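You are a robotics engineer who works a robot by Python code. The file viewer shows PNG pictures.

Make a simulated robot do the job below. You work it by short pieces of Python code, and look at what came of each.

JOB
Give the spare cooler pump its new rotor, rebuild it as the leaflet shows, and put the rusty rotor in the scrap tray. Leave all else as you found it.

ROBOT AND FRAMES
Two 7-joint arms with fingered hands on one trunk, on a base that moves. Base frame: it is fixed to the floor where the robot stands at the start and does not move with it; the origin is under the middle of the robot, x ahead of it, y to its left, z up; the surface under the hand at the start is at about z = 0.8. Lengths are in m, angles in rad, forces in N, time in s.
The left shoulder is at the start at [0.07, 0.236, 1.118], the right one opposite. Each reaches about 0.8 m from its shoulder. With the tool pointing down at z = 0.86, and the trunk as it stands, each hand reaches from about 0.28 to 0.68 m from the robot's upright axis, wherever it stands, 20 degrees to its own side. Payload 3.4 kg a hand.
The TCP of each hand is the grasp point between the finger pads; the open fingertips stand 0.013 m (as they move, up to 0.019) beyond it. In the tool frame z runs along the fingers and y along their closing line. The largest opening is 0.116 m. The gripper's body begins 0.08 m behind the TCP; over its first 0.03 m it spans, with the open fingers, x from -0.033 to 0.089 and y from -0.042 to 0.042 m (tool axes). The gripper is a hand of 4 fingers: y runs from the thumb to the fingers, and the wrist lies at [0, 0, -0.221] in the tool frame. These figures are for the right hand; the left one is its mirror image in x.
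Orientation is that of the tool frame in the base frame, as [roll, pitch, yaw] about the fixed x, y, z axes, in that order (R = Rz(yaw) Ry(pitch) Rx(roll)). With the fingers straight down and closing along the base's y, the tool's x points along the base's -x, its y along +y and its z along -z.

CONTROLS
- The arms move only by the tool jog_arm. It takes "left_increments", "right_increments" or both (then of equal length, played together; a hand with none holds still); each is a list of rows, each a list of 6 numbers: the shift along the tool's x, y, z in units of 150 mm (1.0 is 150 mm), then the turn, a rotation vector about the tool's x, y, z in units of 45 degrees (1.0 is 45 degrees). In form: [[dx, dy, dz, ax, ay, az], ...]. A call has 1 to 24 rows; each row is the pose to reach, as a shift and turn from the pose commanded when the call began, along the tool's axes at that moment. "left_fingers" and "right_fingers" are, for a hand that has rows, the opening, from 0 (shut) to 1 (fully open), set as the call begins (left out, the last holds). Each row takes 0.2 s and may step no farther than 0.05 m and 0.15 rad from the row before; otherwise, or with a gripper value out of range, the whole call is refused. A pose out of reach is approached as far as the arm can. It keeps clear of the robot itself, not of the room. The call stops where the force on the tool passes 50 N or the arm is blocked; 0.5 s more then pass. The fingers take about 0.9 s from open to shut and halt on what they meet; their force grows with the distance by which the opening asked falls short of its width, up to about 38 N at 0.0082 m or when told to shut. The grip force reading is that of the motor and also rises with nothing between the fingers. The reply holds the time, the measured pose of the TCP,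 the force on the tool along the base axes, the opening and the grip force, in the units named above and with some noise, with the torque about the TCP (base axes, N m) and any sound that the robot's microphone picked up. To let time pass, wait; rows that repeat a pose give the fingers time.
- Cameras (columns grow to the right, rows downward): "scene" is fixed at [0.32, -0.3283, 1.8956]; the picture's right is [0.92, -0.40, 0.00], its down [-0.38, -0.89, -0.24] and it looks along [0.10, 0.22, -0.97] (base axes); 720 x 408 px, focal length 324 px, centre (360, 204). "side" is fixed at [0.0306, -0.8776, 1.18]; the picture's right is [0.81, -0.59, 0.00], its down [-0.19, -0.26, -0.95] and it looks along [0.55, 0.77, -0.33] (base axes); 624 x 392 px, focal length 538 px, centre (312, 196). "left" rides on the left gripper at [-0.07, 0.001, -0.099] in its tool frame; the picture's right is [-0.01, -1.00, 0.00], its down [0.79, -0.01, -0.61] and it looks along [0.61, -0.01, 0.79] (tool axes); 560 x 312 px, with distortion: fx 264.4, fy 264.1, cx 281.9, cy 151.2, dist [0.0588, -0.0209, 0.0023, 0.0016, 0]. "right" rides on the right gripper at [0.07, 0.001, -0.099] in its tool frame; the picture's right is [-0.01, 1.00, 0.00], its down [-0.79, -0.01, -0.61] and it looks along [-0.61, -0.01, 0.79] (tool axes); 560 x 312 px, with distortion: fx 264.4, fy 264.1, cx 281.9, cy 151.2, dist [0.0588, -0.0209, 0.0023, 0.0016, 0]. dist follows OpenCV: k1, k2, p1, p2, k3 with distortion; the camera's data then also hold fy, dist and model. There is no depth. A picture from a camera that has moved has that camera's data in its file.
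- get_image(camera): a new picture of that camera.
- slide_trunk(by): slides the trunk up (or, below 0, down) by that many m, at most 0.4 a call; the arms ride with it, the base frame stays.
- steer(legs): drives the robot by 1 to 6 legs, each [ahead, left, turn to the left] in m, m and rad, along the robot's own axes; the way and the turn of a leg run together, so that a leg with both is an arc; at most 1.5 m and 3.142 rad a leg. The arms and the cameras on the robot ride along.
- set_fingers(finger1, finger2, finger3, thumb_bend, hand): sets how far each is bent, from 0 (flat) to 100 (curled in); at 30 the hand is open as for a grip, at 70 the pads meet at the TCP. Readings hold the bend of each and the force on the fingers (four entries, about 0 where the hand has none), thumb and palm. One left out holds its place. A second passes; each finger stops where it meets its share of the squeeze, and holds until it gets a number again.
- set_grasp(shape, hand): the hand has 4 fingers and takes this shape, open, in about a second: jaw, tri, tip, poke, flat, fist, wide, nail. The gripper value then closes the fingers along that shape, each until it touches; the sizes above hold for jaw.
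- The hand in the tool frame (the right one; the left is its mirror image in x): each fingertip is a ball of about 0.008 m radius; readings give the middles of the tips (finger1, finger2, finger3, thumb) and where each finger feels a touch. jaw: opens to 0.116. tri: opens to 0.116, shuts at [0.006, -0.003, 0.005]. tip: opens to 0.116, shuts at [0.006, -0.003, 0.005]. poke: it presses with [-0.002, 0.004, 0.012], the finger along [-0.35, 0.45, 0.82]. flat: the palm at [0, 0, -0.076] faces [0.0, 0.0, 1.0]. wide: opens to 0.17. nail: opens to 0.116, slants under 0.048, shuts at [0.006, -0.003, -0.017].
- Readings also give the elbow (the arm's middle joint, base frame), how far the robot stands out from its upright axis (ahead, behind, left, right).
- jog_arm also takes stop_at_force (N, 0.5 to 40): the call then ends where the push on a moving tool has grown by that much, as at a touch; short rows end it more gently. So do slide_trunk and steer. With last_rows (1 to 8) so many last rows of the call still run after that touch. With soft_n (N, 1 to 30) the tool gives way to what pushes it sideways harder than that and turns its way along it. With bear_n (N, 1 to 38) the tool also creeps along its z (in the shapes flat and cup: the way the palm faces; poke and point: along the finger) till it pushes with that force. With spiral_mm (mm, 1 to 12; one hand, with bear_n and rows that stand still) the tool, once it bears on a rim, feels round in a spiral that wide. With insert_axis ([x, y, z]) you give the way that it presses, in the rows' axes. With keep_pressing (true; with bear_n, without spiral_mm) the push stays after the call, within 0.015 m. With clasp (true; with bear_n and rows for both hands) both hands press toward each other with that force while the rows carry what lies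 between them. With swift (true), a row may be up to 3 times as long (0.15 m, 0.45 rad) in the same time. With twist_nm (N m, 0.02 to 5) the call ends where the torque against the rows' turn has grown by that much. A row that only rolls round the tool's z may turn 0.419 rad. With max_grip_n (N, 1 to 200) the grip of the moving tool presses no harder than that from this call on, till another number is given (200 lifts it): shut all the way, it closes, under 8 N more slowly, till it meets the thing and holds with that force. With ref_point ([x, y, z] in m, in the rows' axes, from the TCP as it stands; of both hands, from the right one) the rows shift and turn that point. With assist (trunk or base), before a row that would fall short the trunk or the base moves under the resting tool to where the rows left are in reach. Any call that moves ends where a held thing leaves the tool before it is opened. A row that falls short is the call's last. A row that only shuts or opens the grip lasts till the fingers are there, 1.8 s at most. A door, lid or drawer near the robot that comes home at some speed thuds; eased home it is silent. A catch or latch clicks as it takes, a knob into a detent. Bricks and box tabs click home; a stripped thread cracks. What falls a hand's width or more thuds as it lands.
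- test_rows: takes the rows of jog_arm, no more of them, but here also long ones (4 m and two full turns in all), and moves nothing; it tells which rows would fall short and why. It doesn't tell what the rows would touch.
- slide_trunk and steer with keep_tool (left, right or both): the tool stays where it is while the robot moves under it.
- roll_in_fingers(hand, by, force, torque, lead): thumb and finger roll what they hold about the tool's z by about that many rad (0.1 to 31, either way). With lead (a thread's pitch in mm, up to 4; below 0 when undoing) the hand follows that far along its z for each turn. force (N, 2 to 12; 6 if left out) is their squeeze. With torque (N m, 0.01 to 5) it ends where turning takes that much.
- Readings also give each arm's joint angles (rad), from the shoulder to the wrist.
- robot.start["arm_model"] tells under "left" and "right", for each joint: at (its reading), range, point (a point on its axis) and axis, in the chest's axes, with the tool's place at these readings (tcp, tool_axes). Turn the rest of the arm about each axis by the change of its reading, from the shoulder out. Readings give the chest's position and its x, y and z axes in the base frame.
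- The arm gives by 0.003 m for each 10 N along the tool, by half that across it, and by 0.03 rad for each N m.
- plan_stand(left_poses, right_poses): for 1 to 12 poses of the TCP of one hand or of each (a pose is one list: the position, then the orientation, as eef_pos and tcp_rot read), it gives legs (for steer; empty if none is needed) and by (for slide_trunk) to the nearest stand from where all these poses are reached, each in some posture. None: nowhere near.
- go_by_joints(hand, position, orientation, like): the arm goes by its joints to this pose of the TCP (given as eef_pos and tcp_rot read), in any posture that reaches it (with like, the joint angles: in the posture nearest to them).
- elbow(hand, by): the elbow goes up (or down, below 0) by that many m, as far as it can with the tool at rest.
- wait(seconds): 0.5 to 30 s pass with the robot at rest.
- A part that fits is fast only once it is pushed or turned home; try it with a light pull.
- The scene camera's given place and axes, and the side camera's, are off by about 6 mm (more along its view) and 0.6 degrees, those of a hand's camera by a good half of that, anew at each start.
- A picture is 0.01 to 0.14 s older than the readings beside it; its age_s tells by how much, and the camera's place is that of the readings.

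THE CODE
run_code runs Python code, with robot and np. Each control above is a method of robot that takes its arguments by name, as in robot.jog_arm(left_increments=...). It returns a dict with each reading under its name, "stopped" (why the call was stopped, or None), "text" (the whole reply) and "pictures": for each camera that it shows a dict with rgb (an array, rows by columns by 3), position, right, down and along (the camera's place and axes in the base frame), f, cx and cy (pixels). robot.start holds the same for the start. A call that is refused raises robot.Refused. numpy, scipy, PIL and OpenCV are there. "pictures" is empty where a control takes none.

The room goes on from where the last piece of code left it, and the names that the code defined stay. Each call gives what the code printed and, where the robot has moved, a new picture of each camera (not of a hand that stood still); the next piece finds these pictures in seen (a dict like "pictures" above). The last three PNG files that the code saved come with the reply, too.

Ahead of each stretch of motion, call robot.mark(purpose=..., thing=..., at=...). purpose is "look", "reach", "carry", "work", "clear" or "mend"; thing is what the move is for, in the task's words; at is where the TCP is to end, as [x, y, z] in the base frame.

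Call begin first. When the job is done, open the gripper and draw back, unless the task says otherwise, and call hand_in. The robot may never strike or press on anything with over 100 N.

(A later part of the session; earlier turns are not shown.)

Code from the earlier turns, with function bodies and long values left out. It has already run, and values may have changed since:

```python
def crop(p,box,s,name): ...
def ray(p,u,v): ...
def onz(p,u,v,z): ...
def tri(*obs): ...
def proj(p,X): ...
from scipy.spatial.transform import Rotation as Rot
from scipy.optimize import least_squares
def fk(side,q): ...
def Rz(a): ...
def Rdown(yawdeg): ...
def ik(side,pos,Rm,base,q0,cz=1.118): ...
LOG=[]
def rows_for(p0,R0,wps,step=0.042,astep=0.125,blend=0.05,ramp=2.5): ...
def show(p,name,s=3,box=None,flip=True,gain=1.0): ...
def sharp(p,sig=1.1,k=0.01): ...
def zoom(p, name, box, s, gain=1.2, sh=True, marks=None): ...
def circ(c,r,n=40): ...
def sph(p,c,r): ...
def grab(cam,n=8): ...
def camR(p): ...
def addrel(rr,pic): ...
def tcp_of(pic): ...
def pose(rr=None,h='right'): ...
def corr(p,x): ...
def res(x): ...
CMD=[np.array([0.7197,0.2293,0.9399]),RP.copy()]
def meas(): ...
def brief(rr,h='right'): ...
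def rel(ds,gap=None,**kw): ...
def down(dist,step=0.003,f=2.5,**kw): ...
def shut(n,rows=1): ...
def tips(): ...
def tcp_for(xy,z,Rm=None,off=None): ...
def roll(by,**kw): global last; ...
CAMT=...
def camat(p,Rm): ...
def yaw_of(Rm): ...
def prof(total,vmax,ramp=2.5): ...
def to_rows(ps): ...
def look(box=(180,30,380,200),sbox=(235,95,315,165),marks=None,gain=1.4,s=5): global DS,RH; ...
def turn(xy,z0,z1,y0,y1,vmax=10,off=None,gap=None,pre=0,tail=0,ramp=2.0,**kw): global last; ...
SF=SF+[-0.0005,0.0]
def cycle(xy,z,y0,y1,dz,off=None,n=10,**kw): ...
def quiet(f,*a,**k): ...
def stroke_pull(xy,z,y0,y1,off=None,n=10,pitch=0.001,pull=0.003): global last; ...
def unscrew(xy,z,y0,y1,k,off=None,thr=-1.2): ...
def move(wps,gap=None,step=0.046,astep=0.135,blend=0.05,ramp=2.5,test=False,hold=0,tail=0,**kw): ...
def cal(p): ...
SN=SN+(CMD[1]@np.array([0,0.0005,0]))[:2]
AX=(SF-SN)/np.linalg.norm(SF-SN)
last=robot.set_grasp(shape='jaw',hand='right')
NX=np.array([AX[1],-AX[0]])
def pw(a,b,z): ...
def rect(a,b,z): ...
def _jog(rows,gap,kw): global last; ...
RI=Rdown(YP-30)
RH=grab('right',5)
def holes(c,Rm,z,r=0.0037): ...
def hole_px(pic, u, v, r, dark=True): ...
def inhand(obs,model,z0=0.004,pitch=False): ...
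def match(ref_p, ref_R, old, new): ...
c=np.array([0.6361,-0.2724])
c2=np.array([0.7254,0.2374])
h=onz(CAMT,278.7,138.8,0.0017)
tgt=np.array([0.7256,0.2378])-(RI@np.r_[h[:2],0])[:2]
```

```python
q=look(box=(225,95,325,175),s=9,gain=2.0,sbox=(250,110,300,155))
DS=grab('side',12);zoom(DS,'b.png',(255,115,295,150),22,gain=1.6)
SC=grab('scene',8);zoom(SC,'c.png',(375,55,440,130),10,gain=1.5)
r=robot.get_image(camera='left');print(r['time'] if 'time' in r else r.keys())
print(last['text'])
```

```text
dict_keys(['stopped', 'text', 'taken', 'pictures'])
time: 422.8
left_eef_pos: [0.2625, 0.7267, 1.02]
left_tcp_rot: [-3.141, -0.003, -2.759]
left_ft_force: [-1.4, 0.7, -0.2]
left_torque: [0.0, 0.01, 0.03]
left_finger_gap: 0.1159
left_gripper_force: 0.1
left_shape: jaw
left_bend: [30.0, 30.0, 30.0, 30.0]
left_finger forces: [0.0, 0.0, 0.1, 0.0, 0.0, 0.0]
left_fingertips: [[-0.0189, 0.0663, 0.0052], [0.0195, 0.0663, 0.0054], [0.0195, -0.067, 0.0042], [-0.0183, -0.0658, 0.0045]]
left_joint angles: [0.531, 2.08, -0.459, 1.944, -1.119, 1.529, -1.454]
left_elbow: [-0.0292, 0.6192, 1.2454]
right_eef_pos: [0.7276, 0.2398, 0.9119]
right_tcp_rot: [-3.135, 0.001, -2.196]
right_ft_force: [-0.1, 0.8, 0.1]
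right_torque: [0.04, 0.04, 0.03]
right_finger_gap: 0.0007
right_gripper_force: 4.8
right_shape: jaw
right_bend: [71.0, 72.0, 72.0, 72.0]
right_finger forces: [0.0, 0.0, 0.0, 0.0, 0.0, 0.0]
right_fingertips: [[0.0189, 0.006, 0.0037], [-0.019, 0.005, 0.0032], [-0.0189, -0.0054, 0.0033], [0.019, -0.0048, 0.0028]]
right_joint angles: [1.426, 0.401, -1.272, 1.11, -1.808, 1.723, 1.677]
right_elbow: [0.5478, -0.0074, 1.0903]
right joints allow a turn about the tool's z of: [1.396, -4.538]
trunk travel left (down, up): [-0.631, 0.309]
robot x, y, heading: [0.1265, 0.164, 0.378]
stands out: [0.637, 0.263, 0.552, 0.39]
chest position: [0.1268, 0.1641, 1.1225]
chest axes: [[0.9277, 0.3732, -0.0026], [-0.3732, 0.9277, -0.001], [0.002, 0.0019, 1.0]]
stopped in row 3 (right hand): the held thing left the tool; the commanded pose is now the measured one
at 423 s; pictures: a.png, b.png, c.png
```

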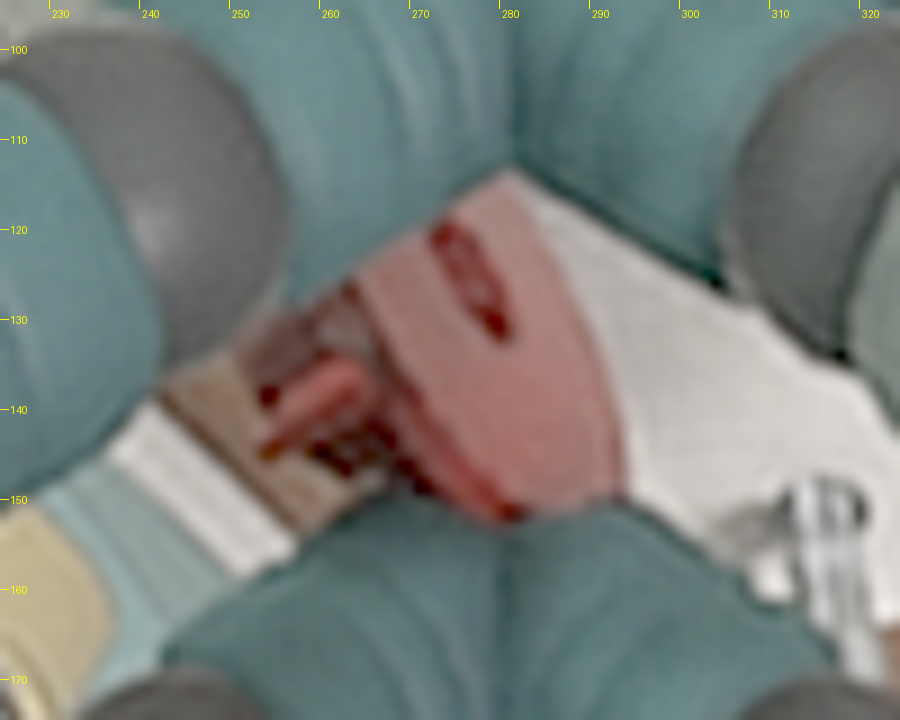

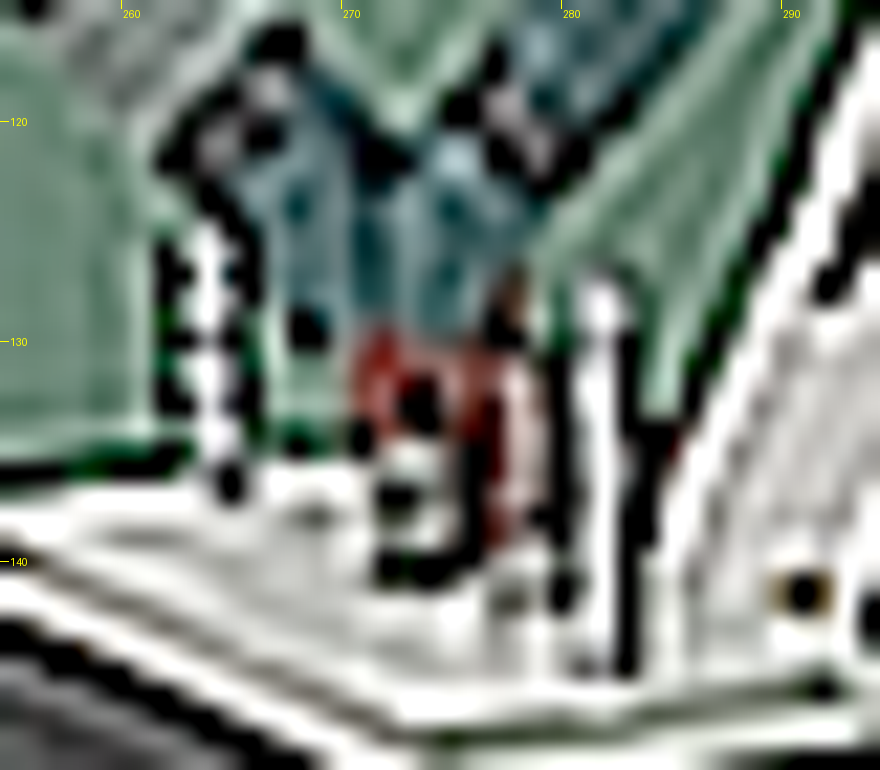

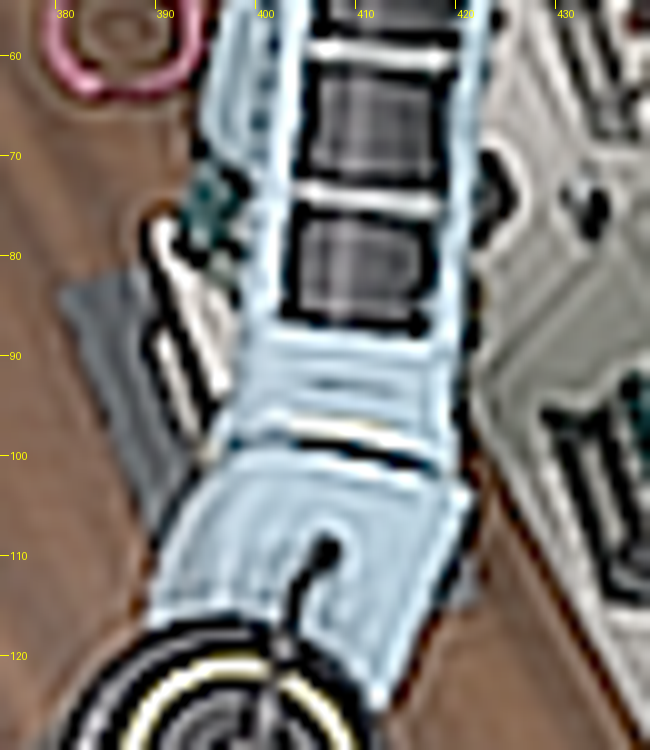

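```python
IMPFALL=dict(RH)
# dimensions from the picture above the mat
qm=camat(np.array([0.638,-0.272,0.852]),RI)
def fdim(x):
    cx,cy,hv,rv,hh=x;c0=np.array([cx,cy,0.807]);ex=RI[:,0]
    r=list(proj(qm,c0+[0,0,hh])-[282.4,106.3])+list(proj(qm,c0+[0,0,hv]+rv*ex)-[283,73])+list(proj(qm,c0+[0,0,hv]-rv*ex)-[282,131.3])
    r+=[proj(qm,c0+[0,0,0.0]+0.018*ex)[1]-65.5, proj(qm,c0+[0,0,0.003]-0.018*ex)[1]-124.3]
    return r
s=least_squares(fdim,[0.636,-0.272,0.01,0.017,0.014],x_scale=1e-3);print(s.x,s.fun.round(1))
# camera offset from the two stud holes
def fcam(x):
    qq=camat(CMD[0]+np.r_[x,0],CMD[1]);return np.r_[proj(qq,(0.7215,0.1901,0.868))-[230.3,19.3],proj(qq,(0.7308,0.2854,0.868))-[316,151],proj(qq,(0.7215,0.1901,0.912))-[209,43]]
s=least_squares(fcam,[0,0],x_scale=1e-3);print(s.x,s.fun.round(1))
qf=camat(CMD[0]+np.r_[s.x,0],CMD[1]);qf['rgb']=RH['rgb']
def imp_frame(x,zp=0.868):
    cx,cy,hd,ln=x
    n=np.array([np.cos(hd)*np.cos(ln),np.sin(hd)*np.cos(ln),-np.sin(ln)]) # disc -> hub
    t=np.array([-np.sin(hd),np.cos(hd),0]);u=np.cross(n,t)
    return np.array([cx,cy,zp+0.018*np.cos(ln)]),n,t,u
def ring(c,t,u,r,n=90): return [c+r*(np.cos(a)*t+np.sin(a)*u) for a in np.linspace(0,2*np.pi,n)]
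edge=[(264.3,127),(268,135),(272,142),(277,148),(281,151),(283,115.5),(287,123),(290.5,131),(293,139),(294,146)]
def ff(x):
    c0,n,t,u=imp_frame(x);P=np.array([proj(qf,X) for X in ring(c0,t,u,0.018,400)])
    return np.r_[[np.min(np.linalg.norm(P-e,axis=1)) for e in edge],2*(proj(qf,c0)-[277,125.5])]
s=least_squares(ff,[0.738,0.245,0,0.0],x_scale=[1e-3,1e-3,.05,.05],diff_step=None);print(s.x,np.degrees(s.x[2:]),s.fun.round(1))
c0,n,t,u=imp_frame(s.x);XF=s.x
print(c0,n,'axial',(c0[:2]-[0.7257,0.2379])@AX,'lateral',(c0[:2]-[0.7257,0.2379])@NX)
zoom(qf,'a.png',(225,95,325,175),9,gain=2,marks=[ring(c0,t,u,0.018),ring(c0,t,u,0.0046),ring(c0+0.014*n,t,u,0.0078),ring(c0+0.011*n,t,u,0.018)])
zoom(DS,'b.png',(255,115,295,150),22,gain=1.3,sh=False,marks=[ring(c0,t,u,0.018),ring(c0,t,u,0.0046)])
import re
for l in LOG:
    g=re.search(r'right_finger_gap: ([\d.]+)',l);f=re.search(r'right_gripper_force: ([\d.]+)',l);tt=re.search(r'time: ([\d.]+)',l);to=re.search(r'right_touch: (.*)',l);pp=re.search(r'right_eef_pos: (.*)',l);ro=re.search(r'right_tcp_rot: (.*)',l)
    if g and abs(eval(ro.group(1))[2]+2.196)<0.02: print(tt.group(1),pp.group(1),g.group(1),f.group(1),to.group(1) if to else '')
```

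```text
[ 0.6362 -0.2718  0.011   0.018   0.0132] [ 0.1 -0.  -0.6  0.   0.6 -0.  -0.   0. ]
[0.0015 0.0011] [-1.4 -1.4 -0.6 -0.2  1.3  1.1]
[ 0.7328  0.2447 -0.0591  0.0561] [-3.3845  3.2121] [ 0.5  0.   0.5  0.4  0.3  0.1  0.2  0.1  0.2  0.2  0.1 -0.1]
[0.7328 0.2447 0.886 ] [ 0.9967 -0.0589 -0.056 ] axial 0.007479672282755798 lateral 0.006316382912408487
318.5 [0.7248, 0.2367, 0.8963] 0.0436 0.1 
319.9 [0.7249, 0.2379, 0.8823] 0.044 0.0 
321.9 [0.725, 0.238, 0.8823] 0.0115 11.9 [[0.0145, 0.0123, 0.01], [-0.0138, 0.0099, 0.0128], [-0.0141, -0.0116, 0.0117], [0.0165, -0.0072, 0.0085]]
323.1 [0.7265, 0.2377, 0.8913] 0.0116 12.6 [[0.0141, 0.0116, 0.0098], [-0.0147, 0.01, 0.0118], [-0.0142, -0.0106, 0.0122], [0.0156, -0.0077, 0.0092]]
324.5 [0.7255, 0.2381, 0.9094] 0.0115 12.9 [[0.0138, 0.0121, 0.0104], [-0.0135, 0.0094, 0.0126], [-0.0139, -0.0107, 0.0123], [0.016, -0.0076, 0.0098]]
328.8 [0.6413, -0.2714, 0.828] 0.0106 16.2 [[0.0143, 0.0125, 0.0114], [-0.0148, 0.0085, 0.0118], [-0.0141, -0.0105, 0.0123], [0.0168, -0.0063, 0.0087]]
330.3 [0.6405, -0.2706, 0.822] 0.0107 15.8 [[0.0139, 0.0117, 0.0108], [-0.0157, 0.0093, 0.0114], [-0.0143, -0.009, 0.0125], [0.0171, -0.0057, 0.0091]]
414.5 [0.641, -0.2721, 0.8519] 0.0443 0.1 
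415.5 [0.6381, -0.2727, 0.8296] 0.0331 0.1 
416.6 [0.6395, -0.2723, 0.8229] 0.0352 0.1 
418.4 [0.6383, -0.2724, 0.8235] 0.0028 7.8 [[0.0144, 0.0124, 0.0147], [-0.0139, 0.0107, 0.0142], [-0.0135, -0.0128, 0.0152], [0.0139, -0.0106, 0.0138]]
421.6 [0.7258, 0.2385, 0.9327] 0.0018 7.8 [[0.0146, 0.0103, 0.0147], [-0.0143, 0.0109, 0.0139], [-0.0151, -0.0131, 0.0142], [0.0161, -0.0044, 0.0095]]
422.8 [0.7276, 0.2398, 0.9119] 0.0007 4.8
at 423 s; pictures: a.png, b.png
```

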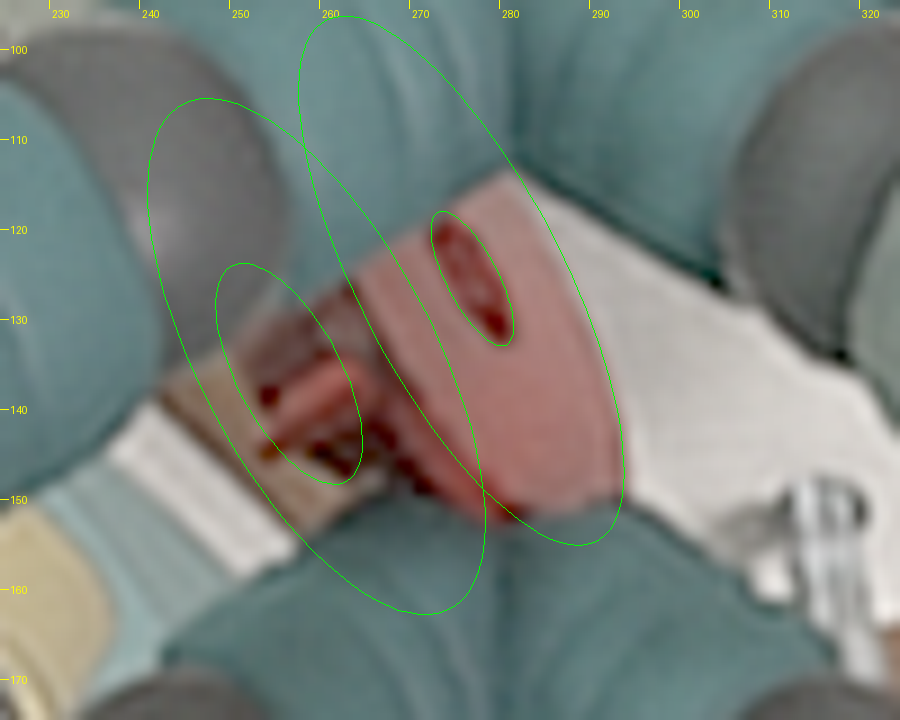

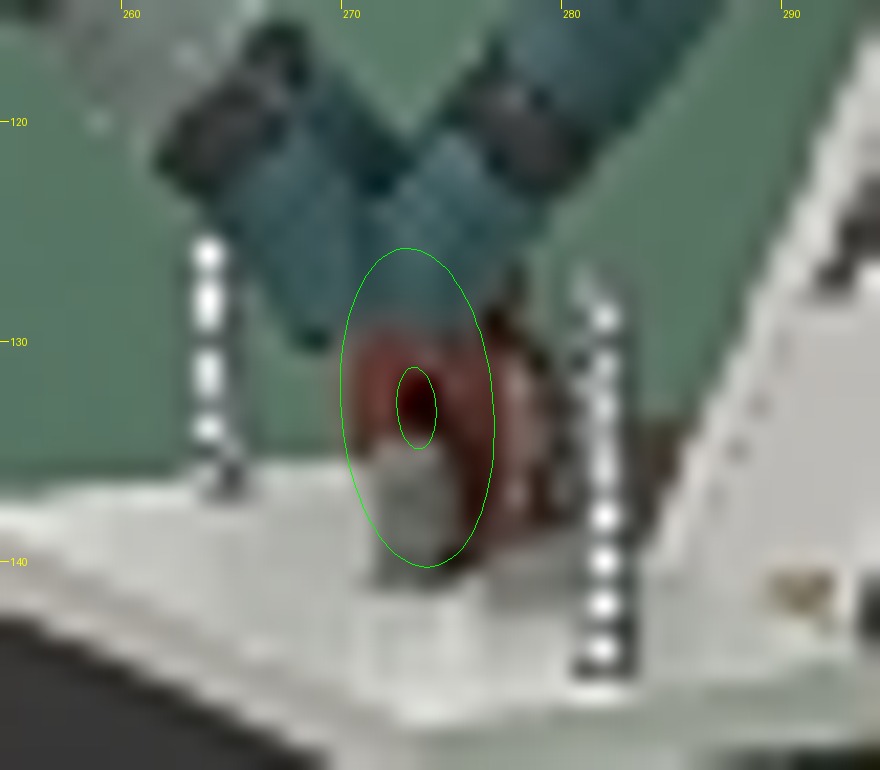

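```python
for a in range(50,131,10):
    d=np.cos(np.radians(a))*t+np.sin(np.radians(a))*u
    print(a,proj(qf,c0+0.018*d+0.003*n).round(1),proj(qf,c0+0.018*d+0.011*n).round(1))
robot.mark(purpose='mend',thing='red impeller',at=[0.738,0.231,0.935])
rel([(0,0,0.002),(0,0,0.006),(0,0,0.013),(0,0,0.022)])
R86=Rdown(86)
OFF2=np.array([-0.019,0,0])
pp=np.array([0.7385,0.2475])
move([(tcp_for(pp,0.934,R86,OFF2),R86)],gap=0.034)
q=look(box=(235,90,335,180),s=9,gain=1.6,marks=[ring(c0,t,u,0.018),ring(c0,t,u,0.0046),[(0.7257,0.2379,0.884)],circ((0.7308,0.2854,0.868),0.0035)])
```

```text
50 [282.8 157.1] [270.7 162.7]
60 [280.  156.2] [267.8 161.9]
70 [277.  154.2] [264.5 160.1]
80 [273.6 151.4] [261.1 157.4]
90 [270.2 147.7] [257.5 153.9]
100 [266.7 143.2] [254.  149.5]
110 [263.4 138.1] [250.7 144.6]
120 [260.3 132.6] [247.7 139.2]
130 [257.7 126.9] [245.1 133.7]
t 424.9 | p [0.7265 0.2392 0.9337] cmd [0.7252 0.238  0.9342] yaw 54.2 tilt [ 0.25 -0.39] F [0.8, -0.6, -0.8] T [-0.04, 0.01, 0.0] gap 0.0 grip 7.6 ff [0.0, 0.0, 0.0, 0.0, 0.0, 0.0]
t 426.5 | p [0.7386 0.2307 0.9342] cmd [0.7372 0.2285 0.934 ] yaw 85.9 tilt [ 0.04 -0.4 ] F [-0.8, 0.1, -0.5] T [-0.02, -0.01, 0.05] gap 0.034 grip 0.1 ff [0.0, 0.0, 0.0, 0.0, 0.0, 0.0]
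at 427 s; pictures: scene, right, side, a.png, b.png
```

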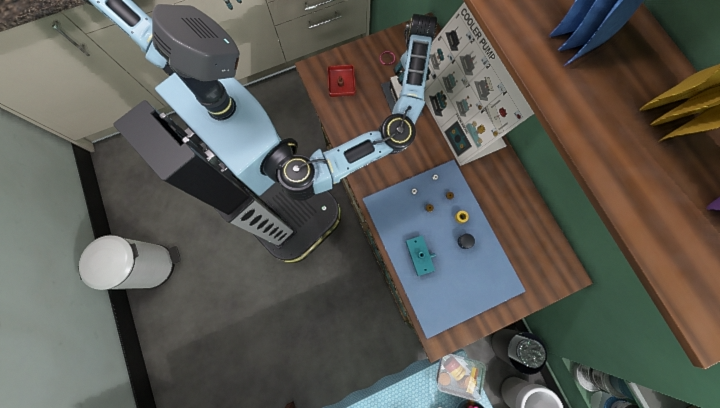

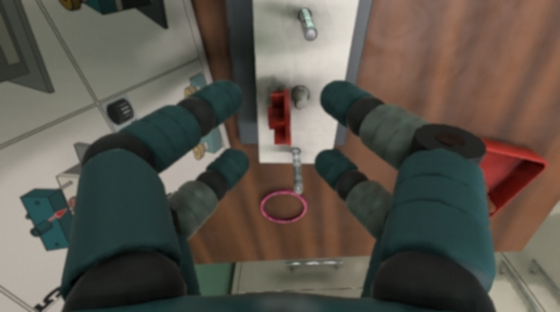

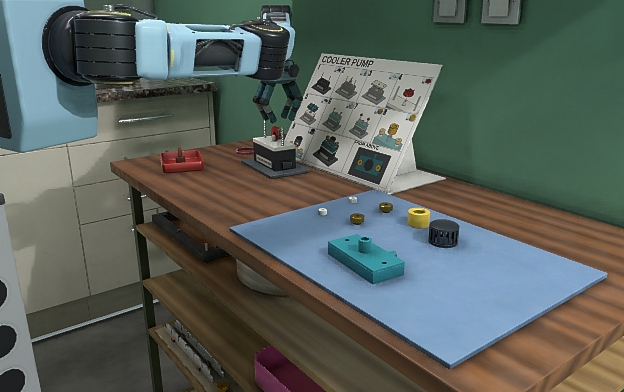

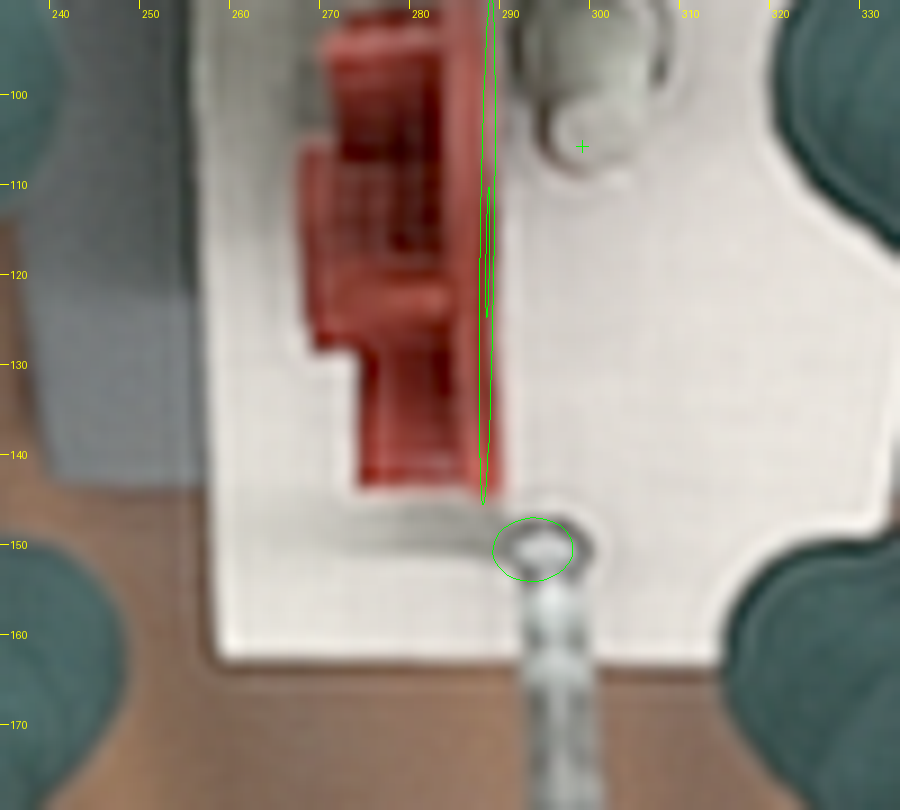

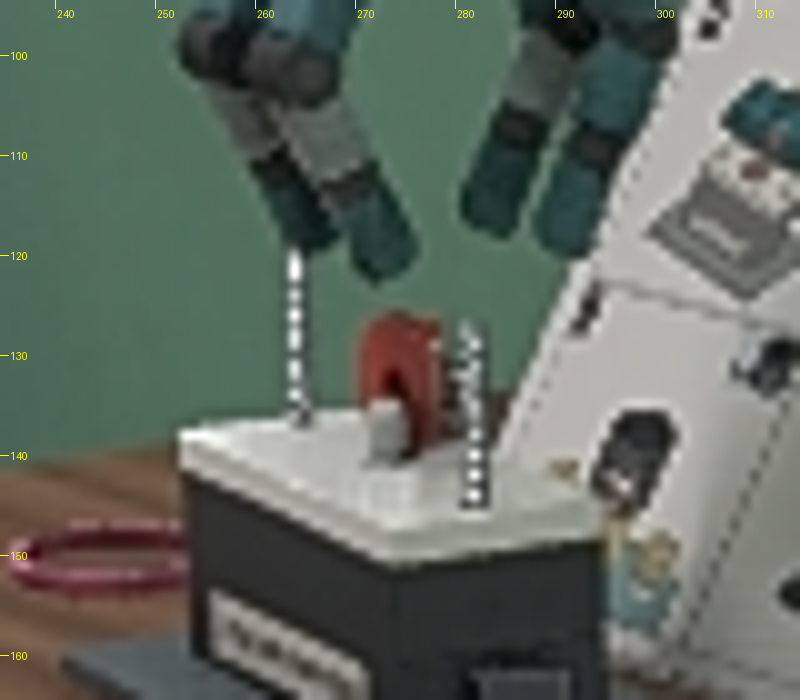

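```python
cc=c0+np.array([-0.0007,-0.0005,0])
for a in (45,51,57,105,111,117,165,171,177):
    d=np.cos(np.radians(a))*t+np.sin(np.radians(a))*u
    print(a,proj(q,cc+0.018*d+0.007*n).round(1),end=' ')
d=np.cos(np.radians(55))*t+np.sin(np.radians(55))*u
pin=cc+0.0072*d+0.0066*n;print('\n',pin)
robot.mark(purpose='mend',thing='red impeller',at=tcp_for(pin,0.8965,R86,OFF2).round(4).tolist())
move([(tcp_for(pin,0.910,R86,OFF2),R86)],gap=0.028,step=0.02)
down(0.0135,0.0035,2.0)
q=look(box=(235,110,335,215),s=8,gain=1.6,marks=[ring(cc,t,u,0.018),[pin]])
```

```text
45 [278.1 144.4] 51 [277.9 143.8] 57 [277.7 142.8] 105 [276.8 124.8] 111 [276.8 121.7] 117 [276.8 118.4] 165 [277.6  94.8] 171 [277.8  92.8] 177 [278.   91.2] 
 [0.7392 0.2479 0.8915]
t 427.7 | p [0.7393 0.2306 0.9095] cmd [0.7379 0.2289 0.91  ] yaw 85.9 tilt [ 0.11 -0.53] F [-0.2, 0.1, 0.3] T [0.0, -0.03, 0.02] gap 0.0267 grip 0.1 ff [0.1, 0.1, 0.0, 0.0, 0.1, 0.1]
t 429.1 | p [0.7388 0.2295 0.8966] cmd [0.7379 0.2289 0.8965] yaw 85.9 tilt [ 0.16 -0.48] F [0.2, 0.8, 0.8] T [0.03, -0.02, -0.01] gap 0.0267 grip 0.1 ff [0.0, 0.1, 0.0, 0.1, 0.0, 0.1]
at 429 s; pictures: scene, right, side, a.png, b.png
```

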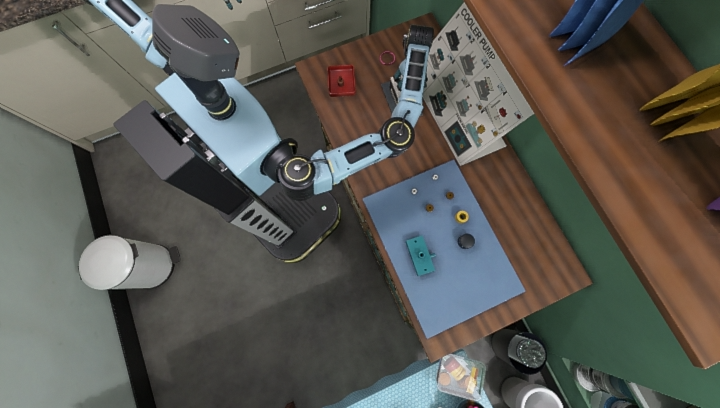

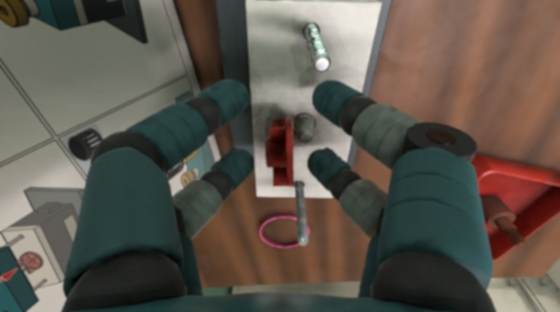

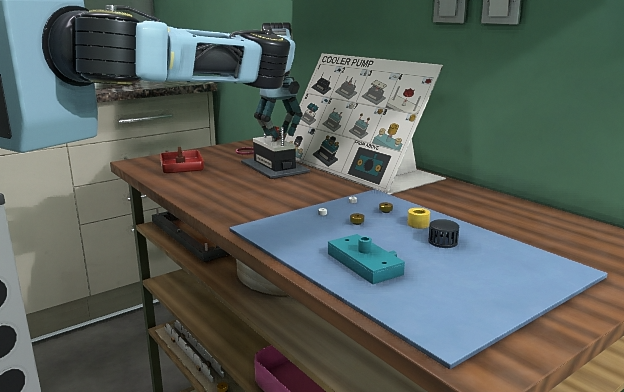

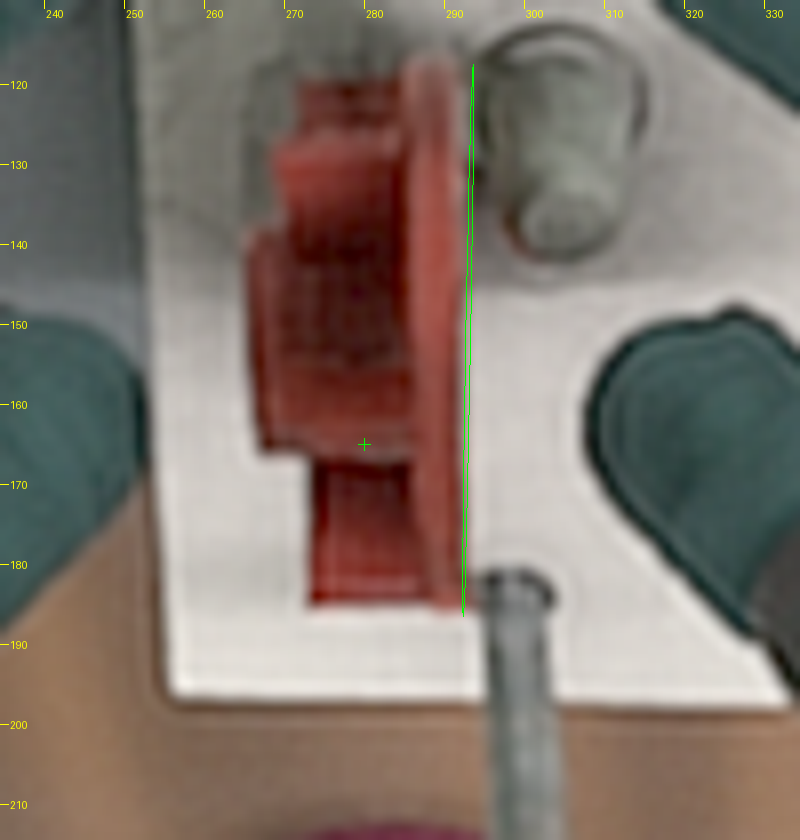

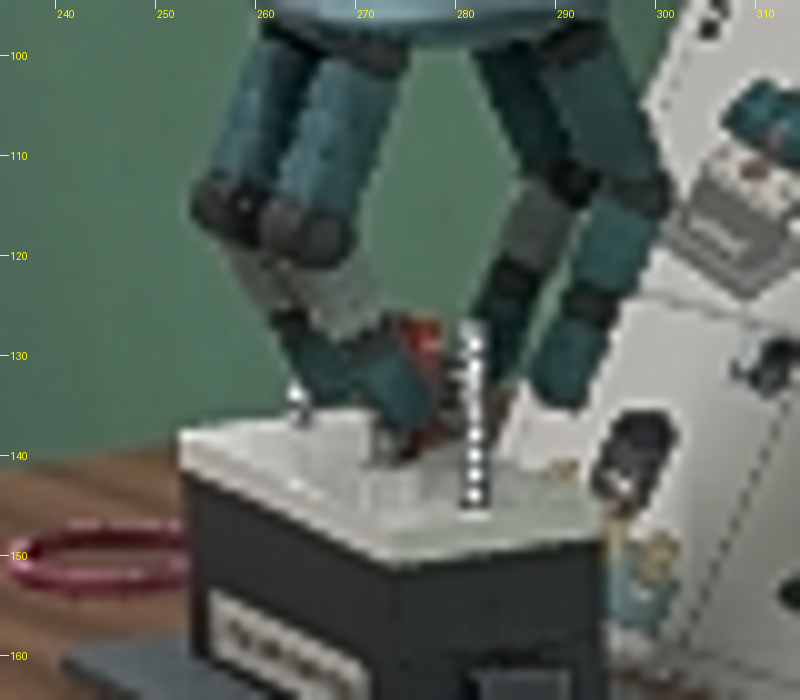

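```python
shut(7)
rel([(0,0,0.003),(0,0,0.009),(0,0,0.016)])
q=look(box=(235,110,335,215),s=8,gain=1.6)
print(tips())
```

```text
t 430.7 | p [0.7388 0.2295 0.8965] cmd [0.7379 0.2289 0.8965] yaw 85.9 tilt [ 0.14 -0.48] F [0.0, -0.4, -0.1] T [0.01, -0.04, 0.0] gap 0.0017 grip 7.4 ff [0.0, 7.3, 7.3, 0.0, 0.0, 0.0]
   > right_mean force: [0.17, 0.05, 0.04]
   > right_touch: [-, [-0.0191, 0.007, 0.0052], [-0.0187, -0.0068, 0.0053], -]
t 431.8 | p [0.7379 0.2312 0.9123] cmd [0.7379 0.2289 0.9125] yaw 85.9 tilt [ 0.11 -0.46] F [0.5, 0.5, 0.1] T [-0.01, -0.02, -0.01] gap 0.0017 grip 7.6 ff [0.0, 7.2, 7.1, 0.1, 0.0, 0.0]
   > right_touch: [-, [-0.0188, 0.0067, 0.0055], [-0.0178, -0.0073, 0.0049], -]
[[ 0.0192  0.0073  0.0041]
 [-0.0182  0.0127  0.0053]
 [-0.0192 -0.0124  0.0053]
 [ 0.0192 -0.0052  0.0041]]
at 432 s; pictures: scene, right, side, a.png, b.png
```

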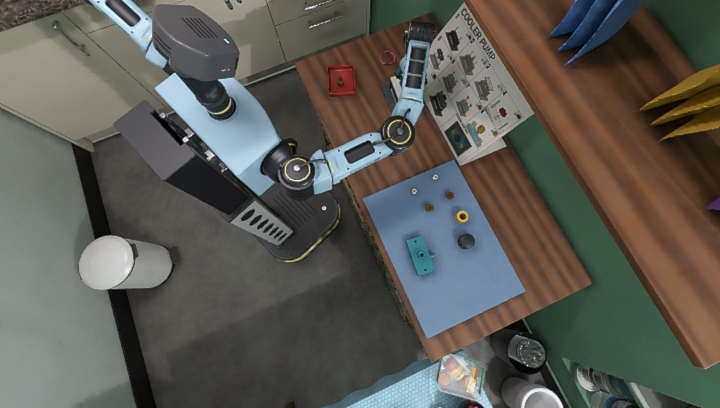

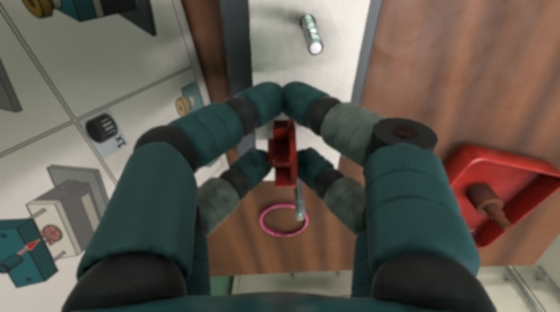

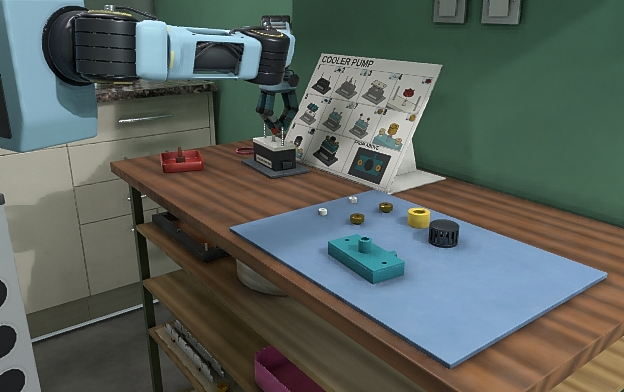

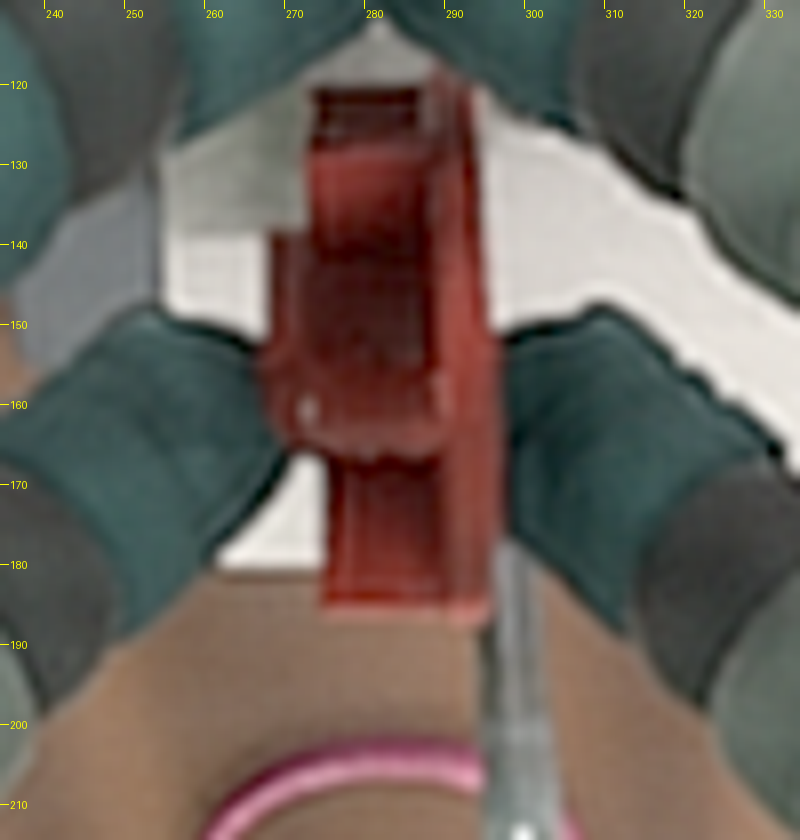

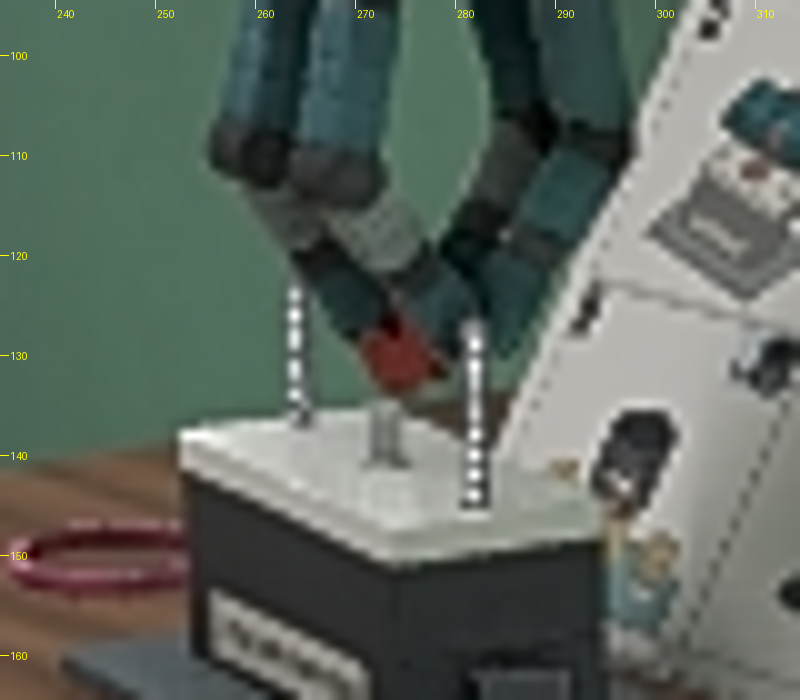

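```python
th=np.radians(32)
RT=Rot.from_rotvec(np.array([-np.cos(np.radians(86)),-np.sin(np.radians(86)),0])*th).as_matrix()@R86
print(RT.round(3))
rim=np.array([-0.015,0.0066,0.0285])
pt=np.array([0.572,-0.155,0.807])-RT@rim;print(pt)
p=CMD[0].copy()
wps=[(np.r_[p[:2],0.965],R86,0.025),(np.array([0.66,0.06,0.95]),Rot.from_rotvec(np.array([-np.cos(np.radians(86)),-np.sin(np.radians(86)),0])*th*0.45).as_matrix()@R86),(pt+[0,0,0.06],RT),(pt+[0,0,0.010],RT)]
move(wps,test=True)
```

```text
[[-0.07  -0.846  0.529]
 [-0.998  0.059 -0.037]
 [-0.    -0.53  -0.848]]
[ 0.5615 -0.1693  0.8347]
13 right hand would fall short: row 10, 11, 12, 13 (row 10: joint 4 at its end (1 is at the shoulder); short by 0.04 m and 0.052 rad; the last pose is in reach with the trunk moved by 0.05 m; with assist the robot looks for a place from which the rows are in reach)
right fingertips at the last pose, as now bent (base frame): [[0.559, -0.188, 0.839], [0.557, -0.15, 0.834], [0.578, -0.151, 0.848], [0.569, -0.188, 0.845]]
at 432 s; pictures: scene, side
```

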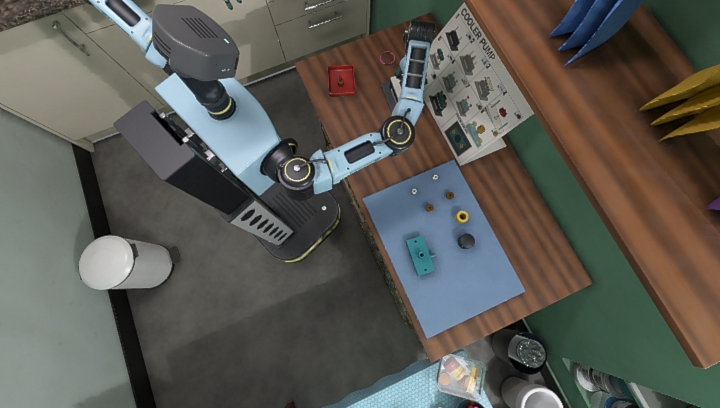

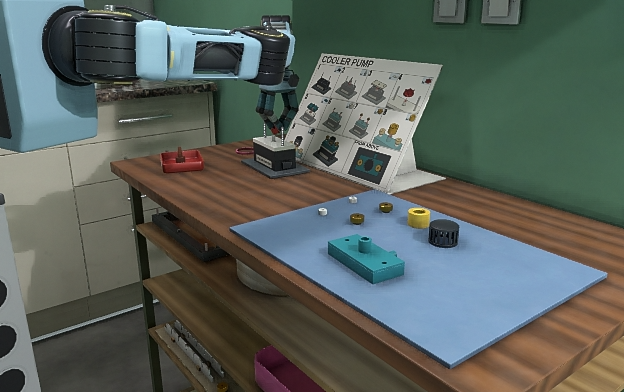

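```python
def tilt(th,R=R86,yaw=86): return Rot.from_rotvec(np.array([-np.cos(np.radians(yaw)),-np.sin(np.radians(yaw)),0])*np.radians(th)).as_matrix()@R
RT=tilt(32)
pt=np.array([0.70,0.03,0.804])-RT@rim;print(pt)
wps=[(np.r_[p[:2],0.962],R86,0.02),(np.array([0.71,0.10,0.955]),tilt(14)),(pt+[0,0,0.06],RT),(pt+[0,0,0.012],RT)]
move(wps,test=True)
zoom(grab('scene',4),'a.png',(340,60,500,220),5,marks=[circ((0.682,0.03,0.804),0.018)])
```

```text
[0.6895 0.0157 0.8317]
9 every row is in reach
right fingertips at the last pose, as now bent (base frame): [[0.686, -0.002, 0.837], [0.684, 0.036, 0.833], [0.705, 0.034, 0.846], [0.696, -0.003, 0.844]]
at 432 s; pictures: scene, side, a.png
```

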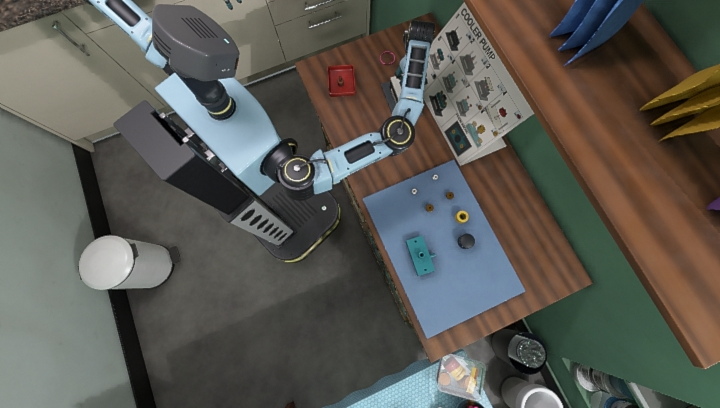

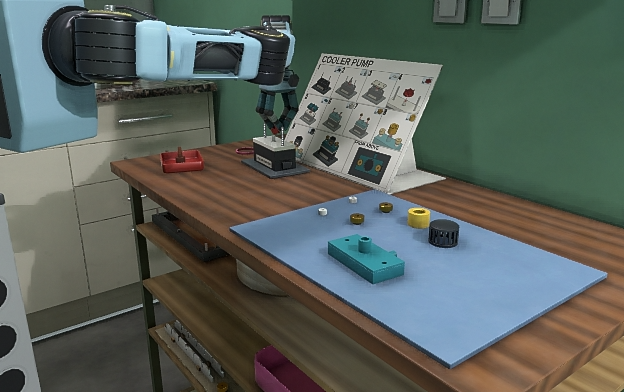

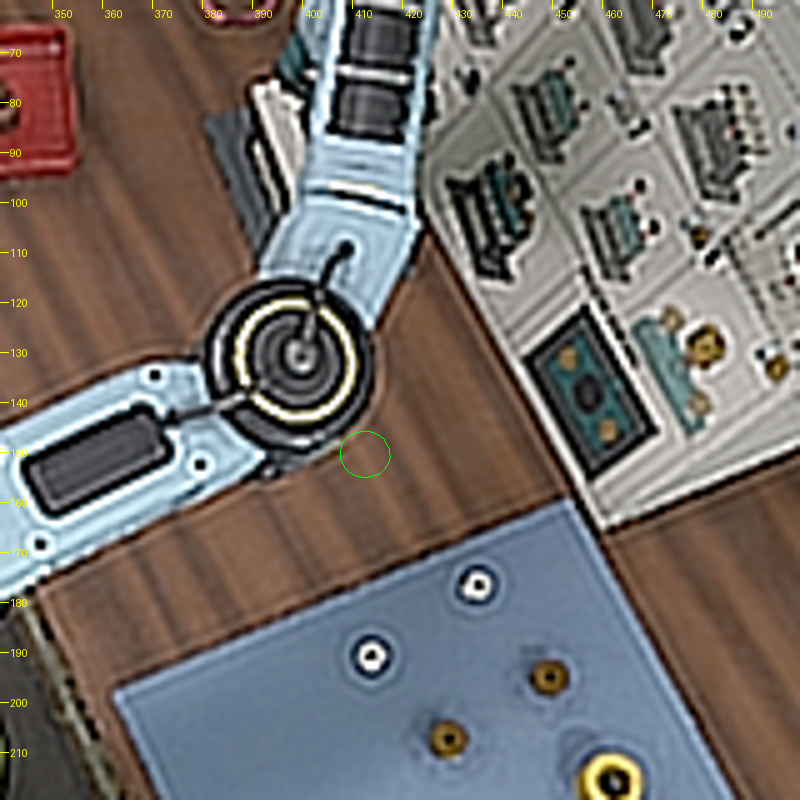

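```python
robot.mark(purpose='mend',thing='red impeller',at=pt.round(4).tolist())
move(wps)
down(0.016,0.002,2.0)
q=look(box=(225,100,345,220),s=7,gain=1.6,sbox=(280,130,350,200))
print(tips())
```

```text
t 434.4 | p [0.6929 0.0161 0.8442] cmd [0.6895 0.0157 0.8437] yaw 86.1 tilt [30.42 -2.36] F [0.4, 0.1, 0.4] T [0.01, 0.0, -0.01] gap 0.0017 grip 6.9 ff [0.1, 7.1, 7.1, 0.1, 0.0, 0.1]
   > right_touch: [-, [-0.0187, 0.0071, 0.0051], [-0.019, -0.0075, 0.0052], -]
t 436.6 | p [0.6926 0.0163 0.8286] cmd [0.6895 0.0157 0.8277] yaw 86.1 tilt [30.43 -2.38] F [0.3, 0.2, -0.2] T [0.0, -0.01, 0.0] gap 0.0017 grip 6.9 ff [0.0, 7.1, 7.1, 0.0, 0.1, 0.0]
   > right_touch: [-, [-0.0195, 0.0074, 0.0051], [-0.0195, -0.0066, 0.0047], -]
[[ 0.0192  0.0073  0.0041]
 [-0.0182  0.0127  0.0053]
 [-0.0192 -0.0124  0.0053]
 [ 0.0192 -0.0052  0.0041]]
at 437 s; pictures: scene, right, side, a.png, b.png
```

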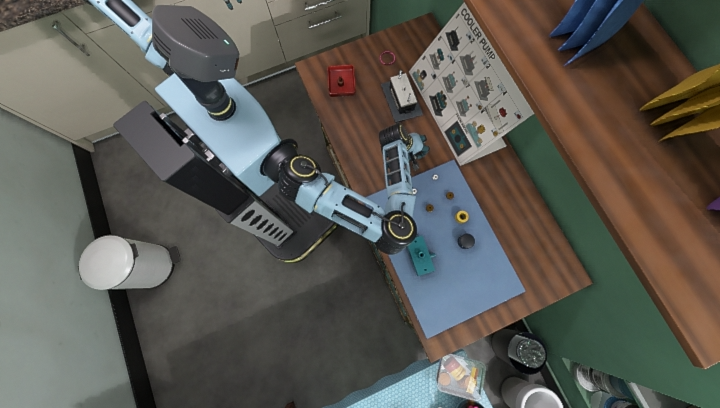

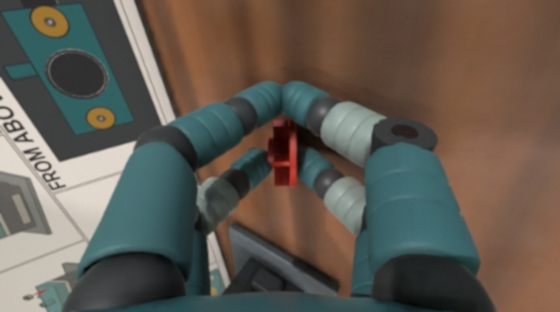

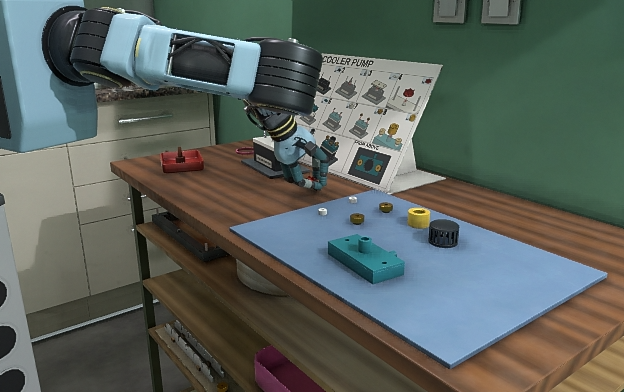

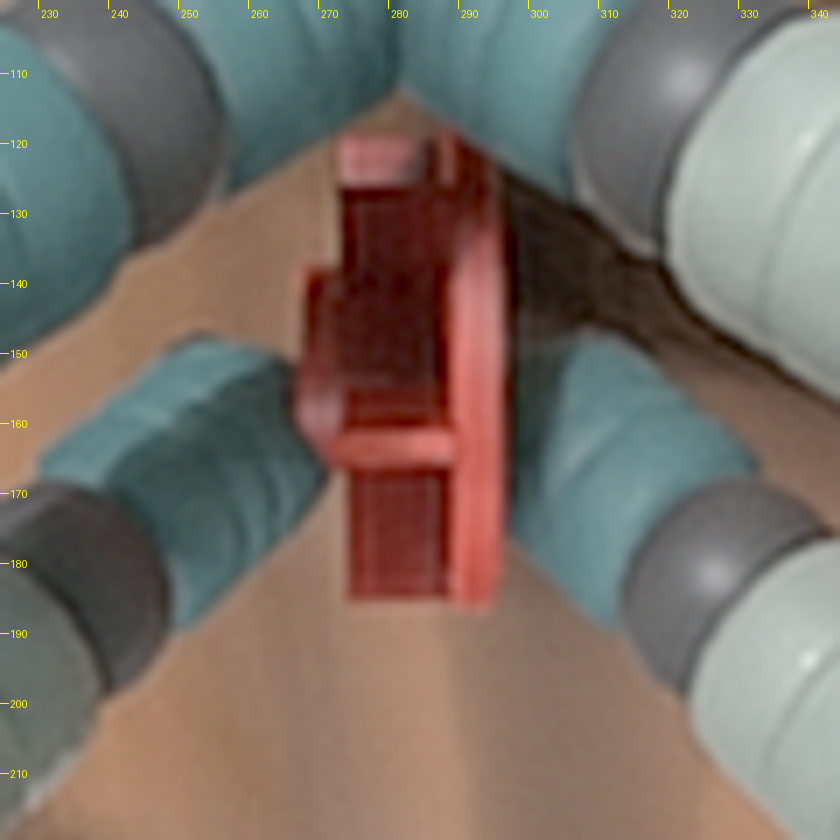

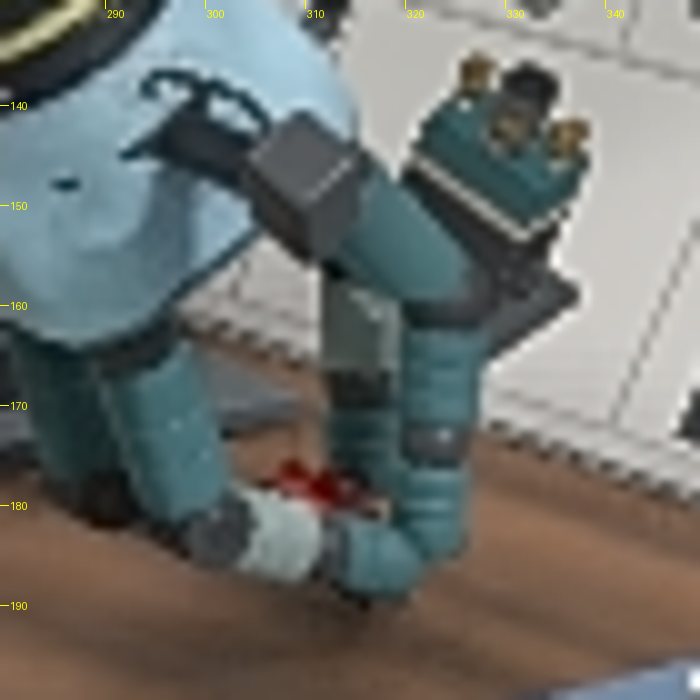

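```python
down(0.006,0.0015,1.8)
ZT_T=CMD[0][2]
print(CMD[0], (CMD[0]+RT@rim))
```

```text
t 438.0 | p [0.6927 0.0166 0.8261] cmd [0.6895 0.0157 0.8266] yaw 86.1 tilt [30.48 -2.31] F [-0.2, 0.1, 1.8] T [0.0, -0.03, -0.01] gap 0.0017 grip 6.8 ff [0.0, 7.3, 8.2, 0.0, 0.1, 0.1]
   > right_touch: [-, [-0.0192, 0.007, 0.0052], [-0.0172, -0.0072, 0.0054], -]
   > stopped in row 4 (right hand): the force on the tool changed by as much as was asked; the commanded pose now lies on the row's line, as far along as the tool got
[0.6895 0.0157 0.8266] [0.7   0.03  0.799]
at 438 s; pictures: scene, side
```

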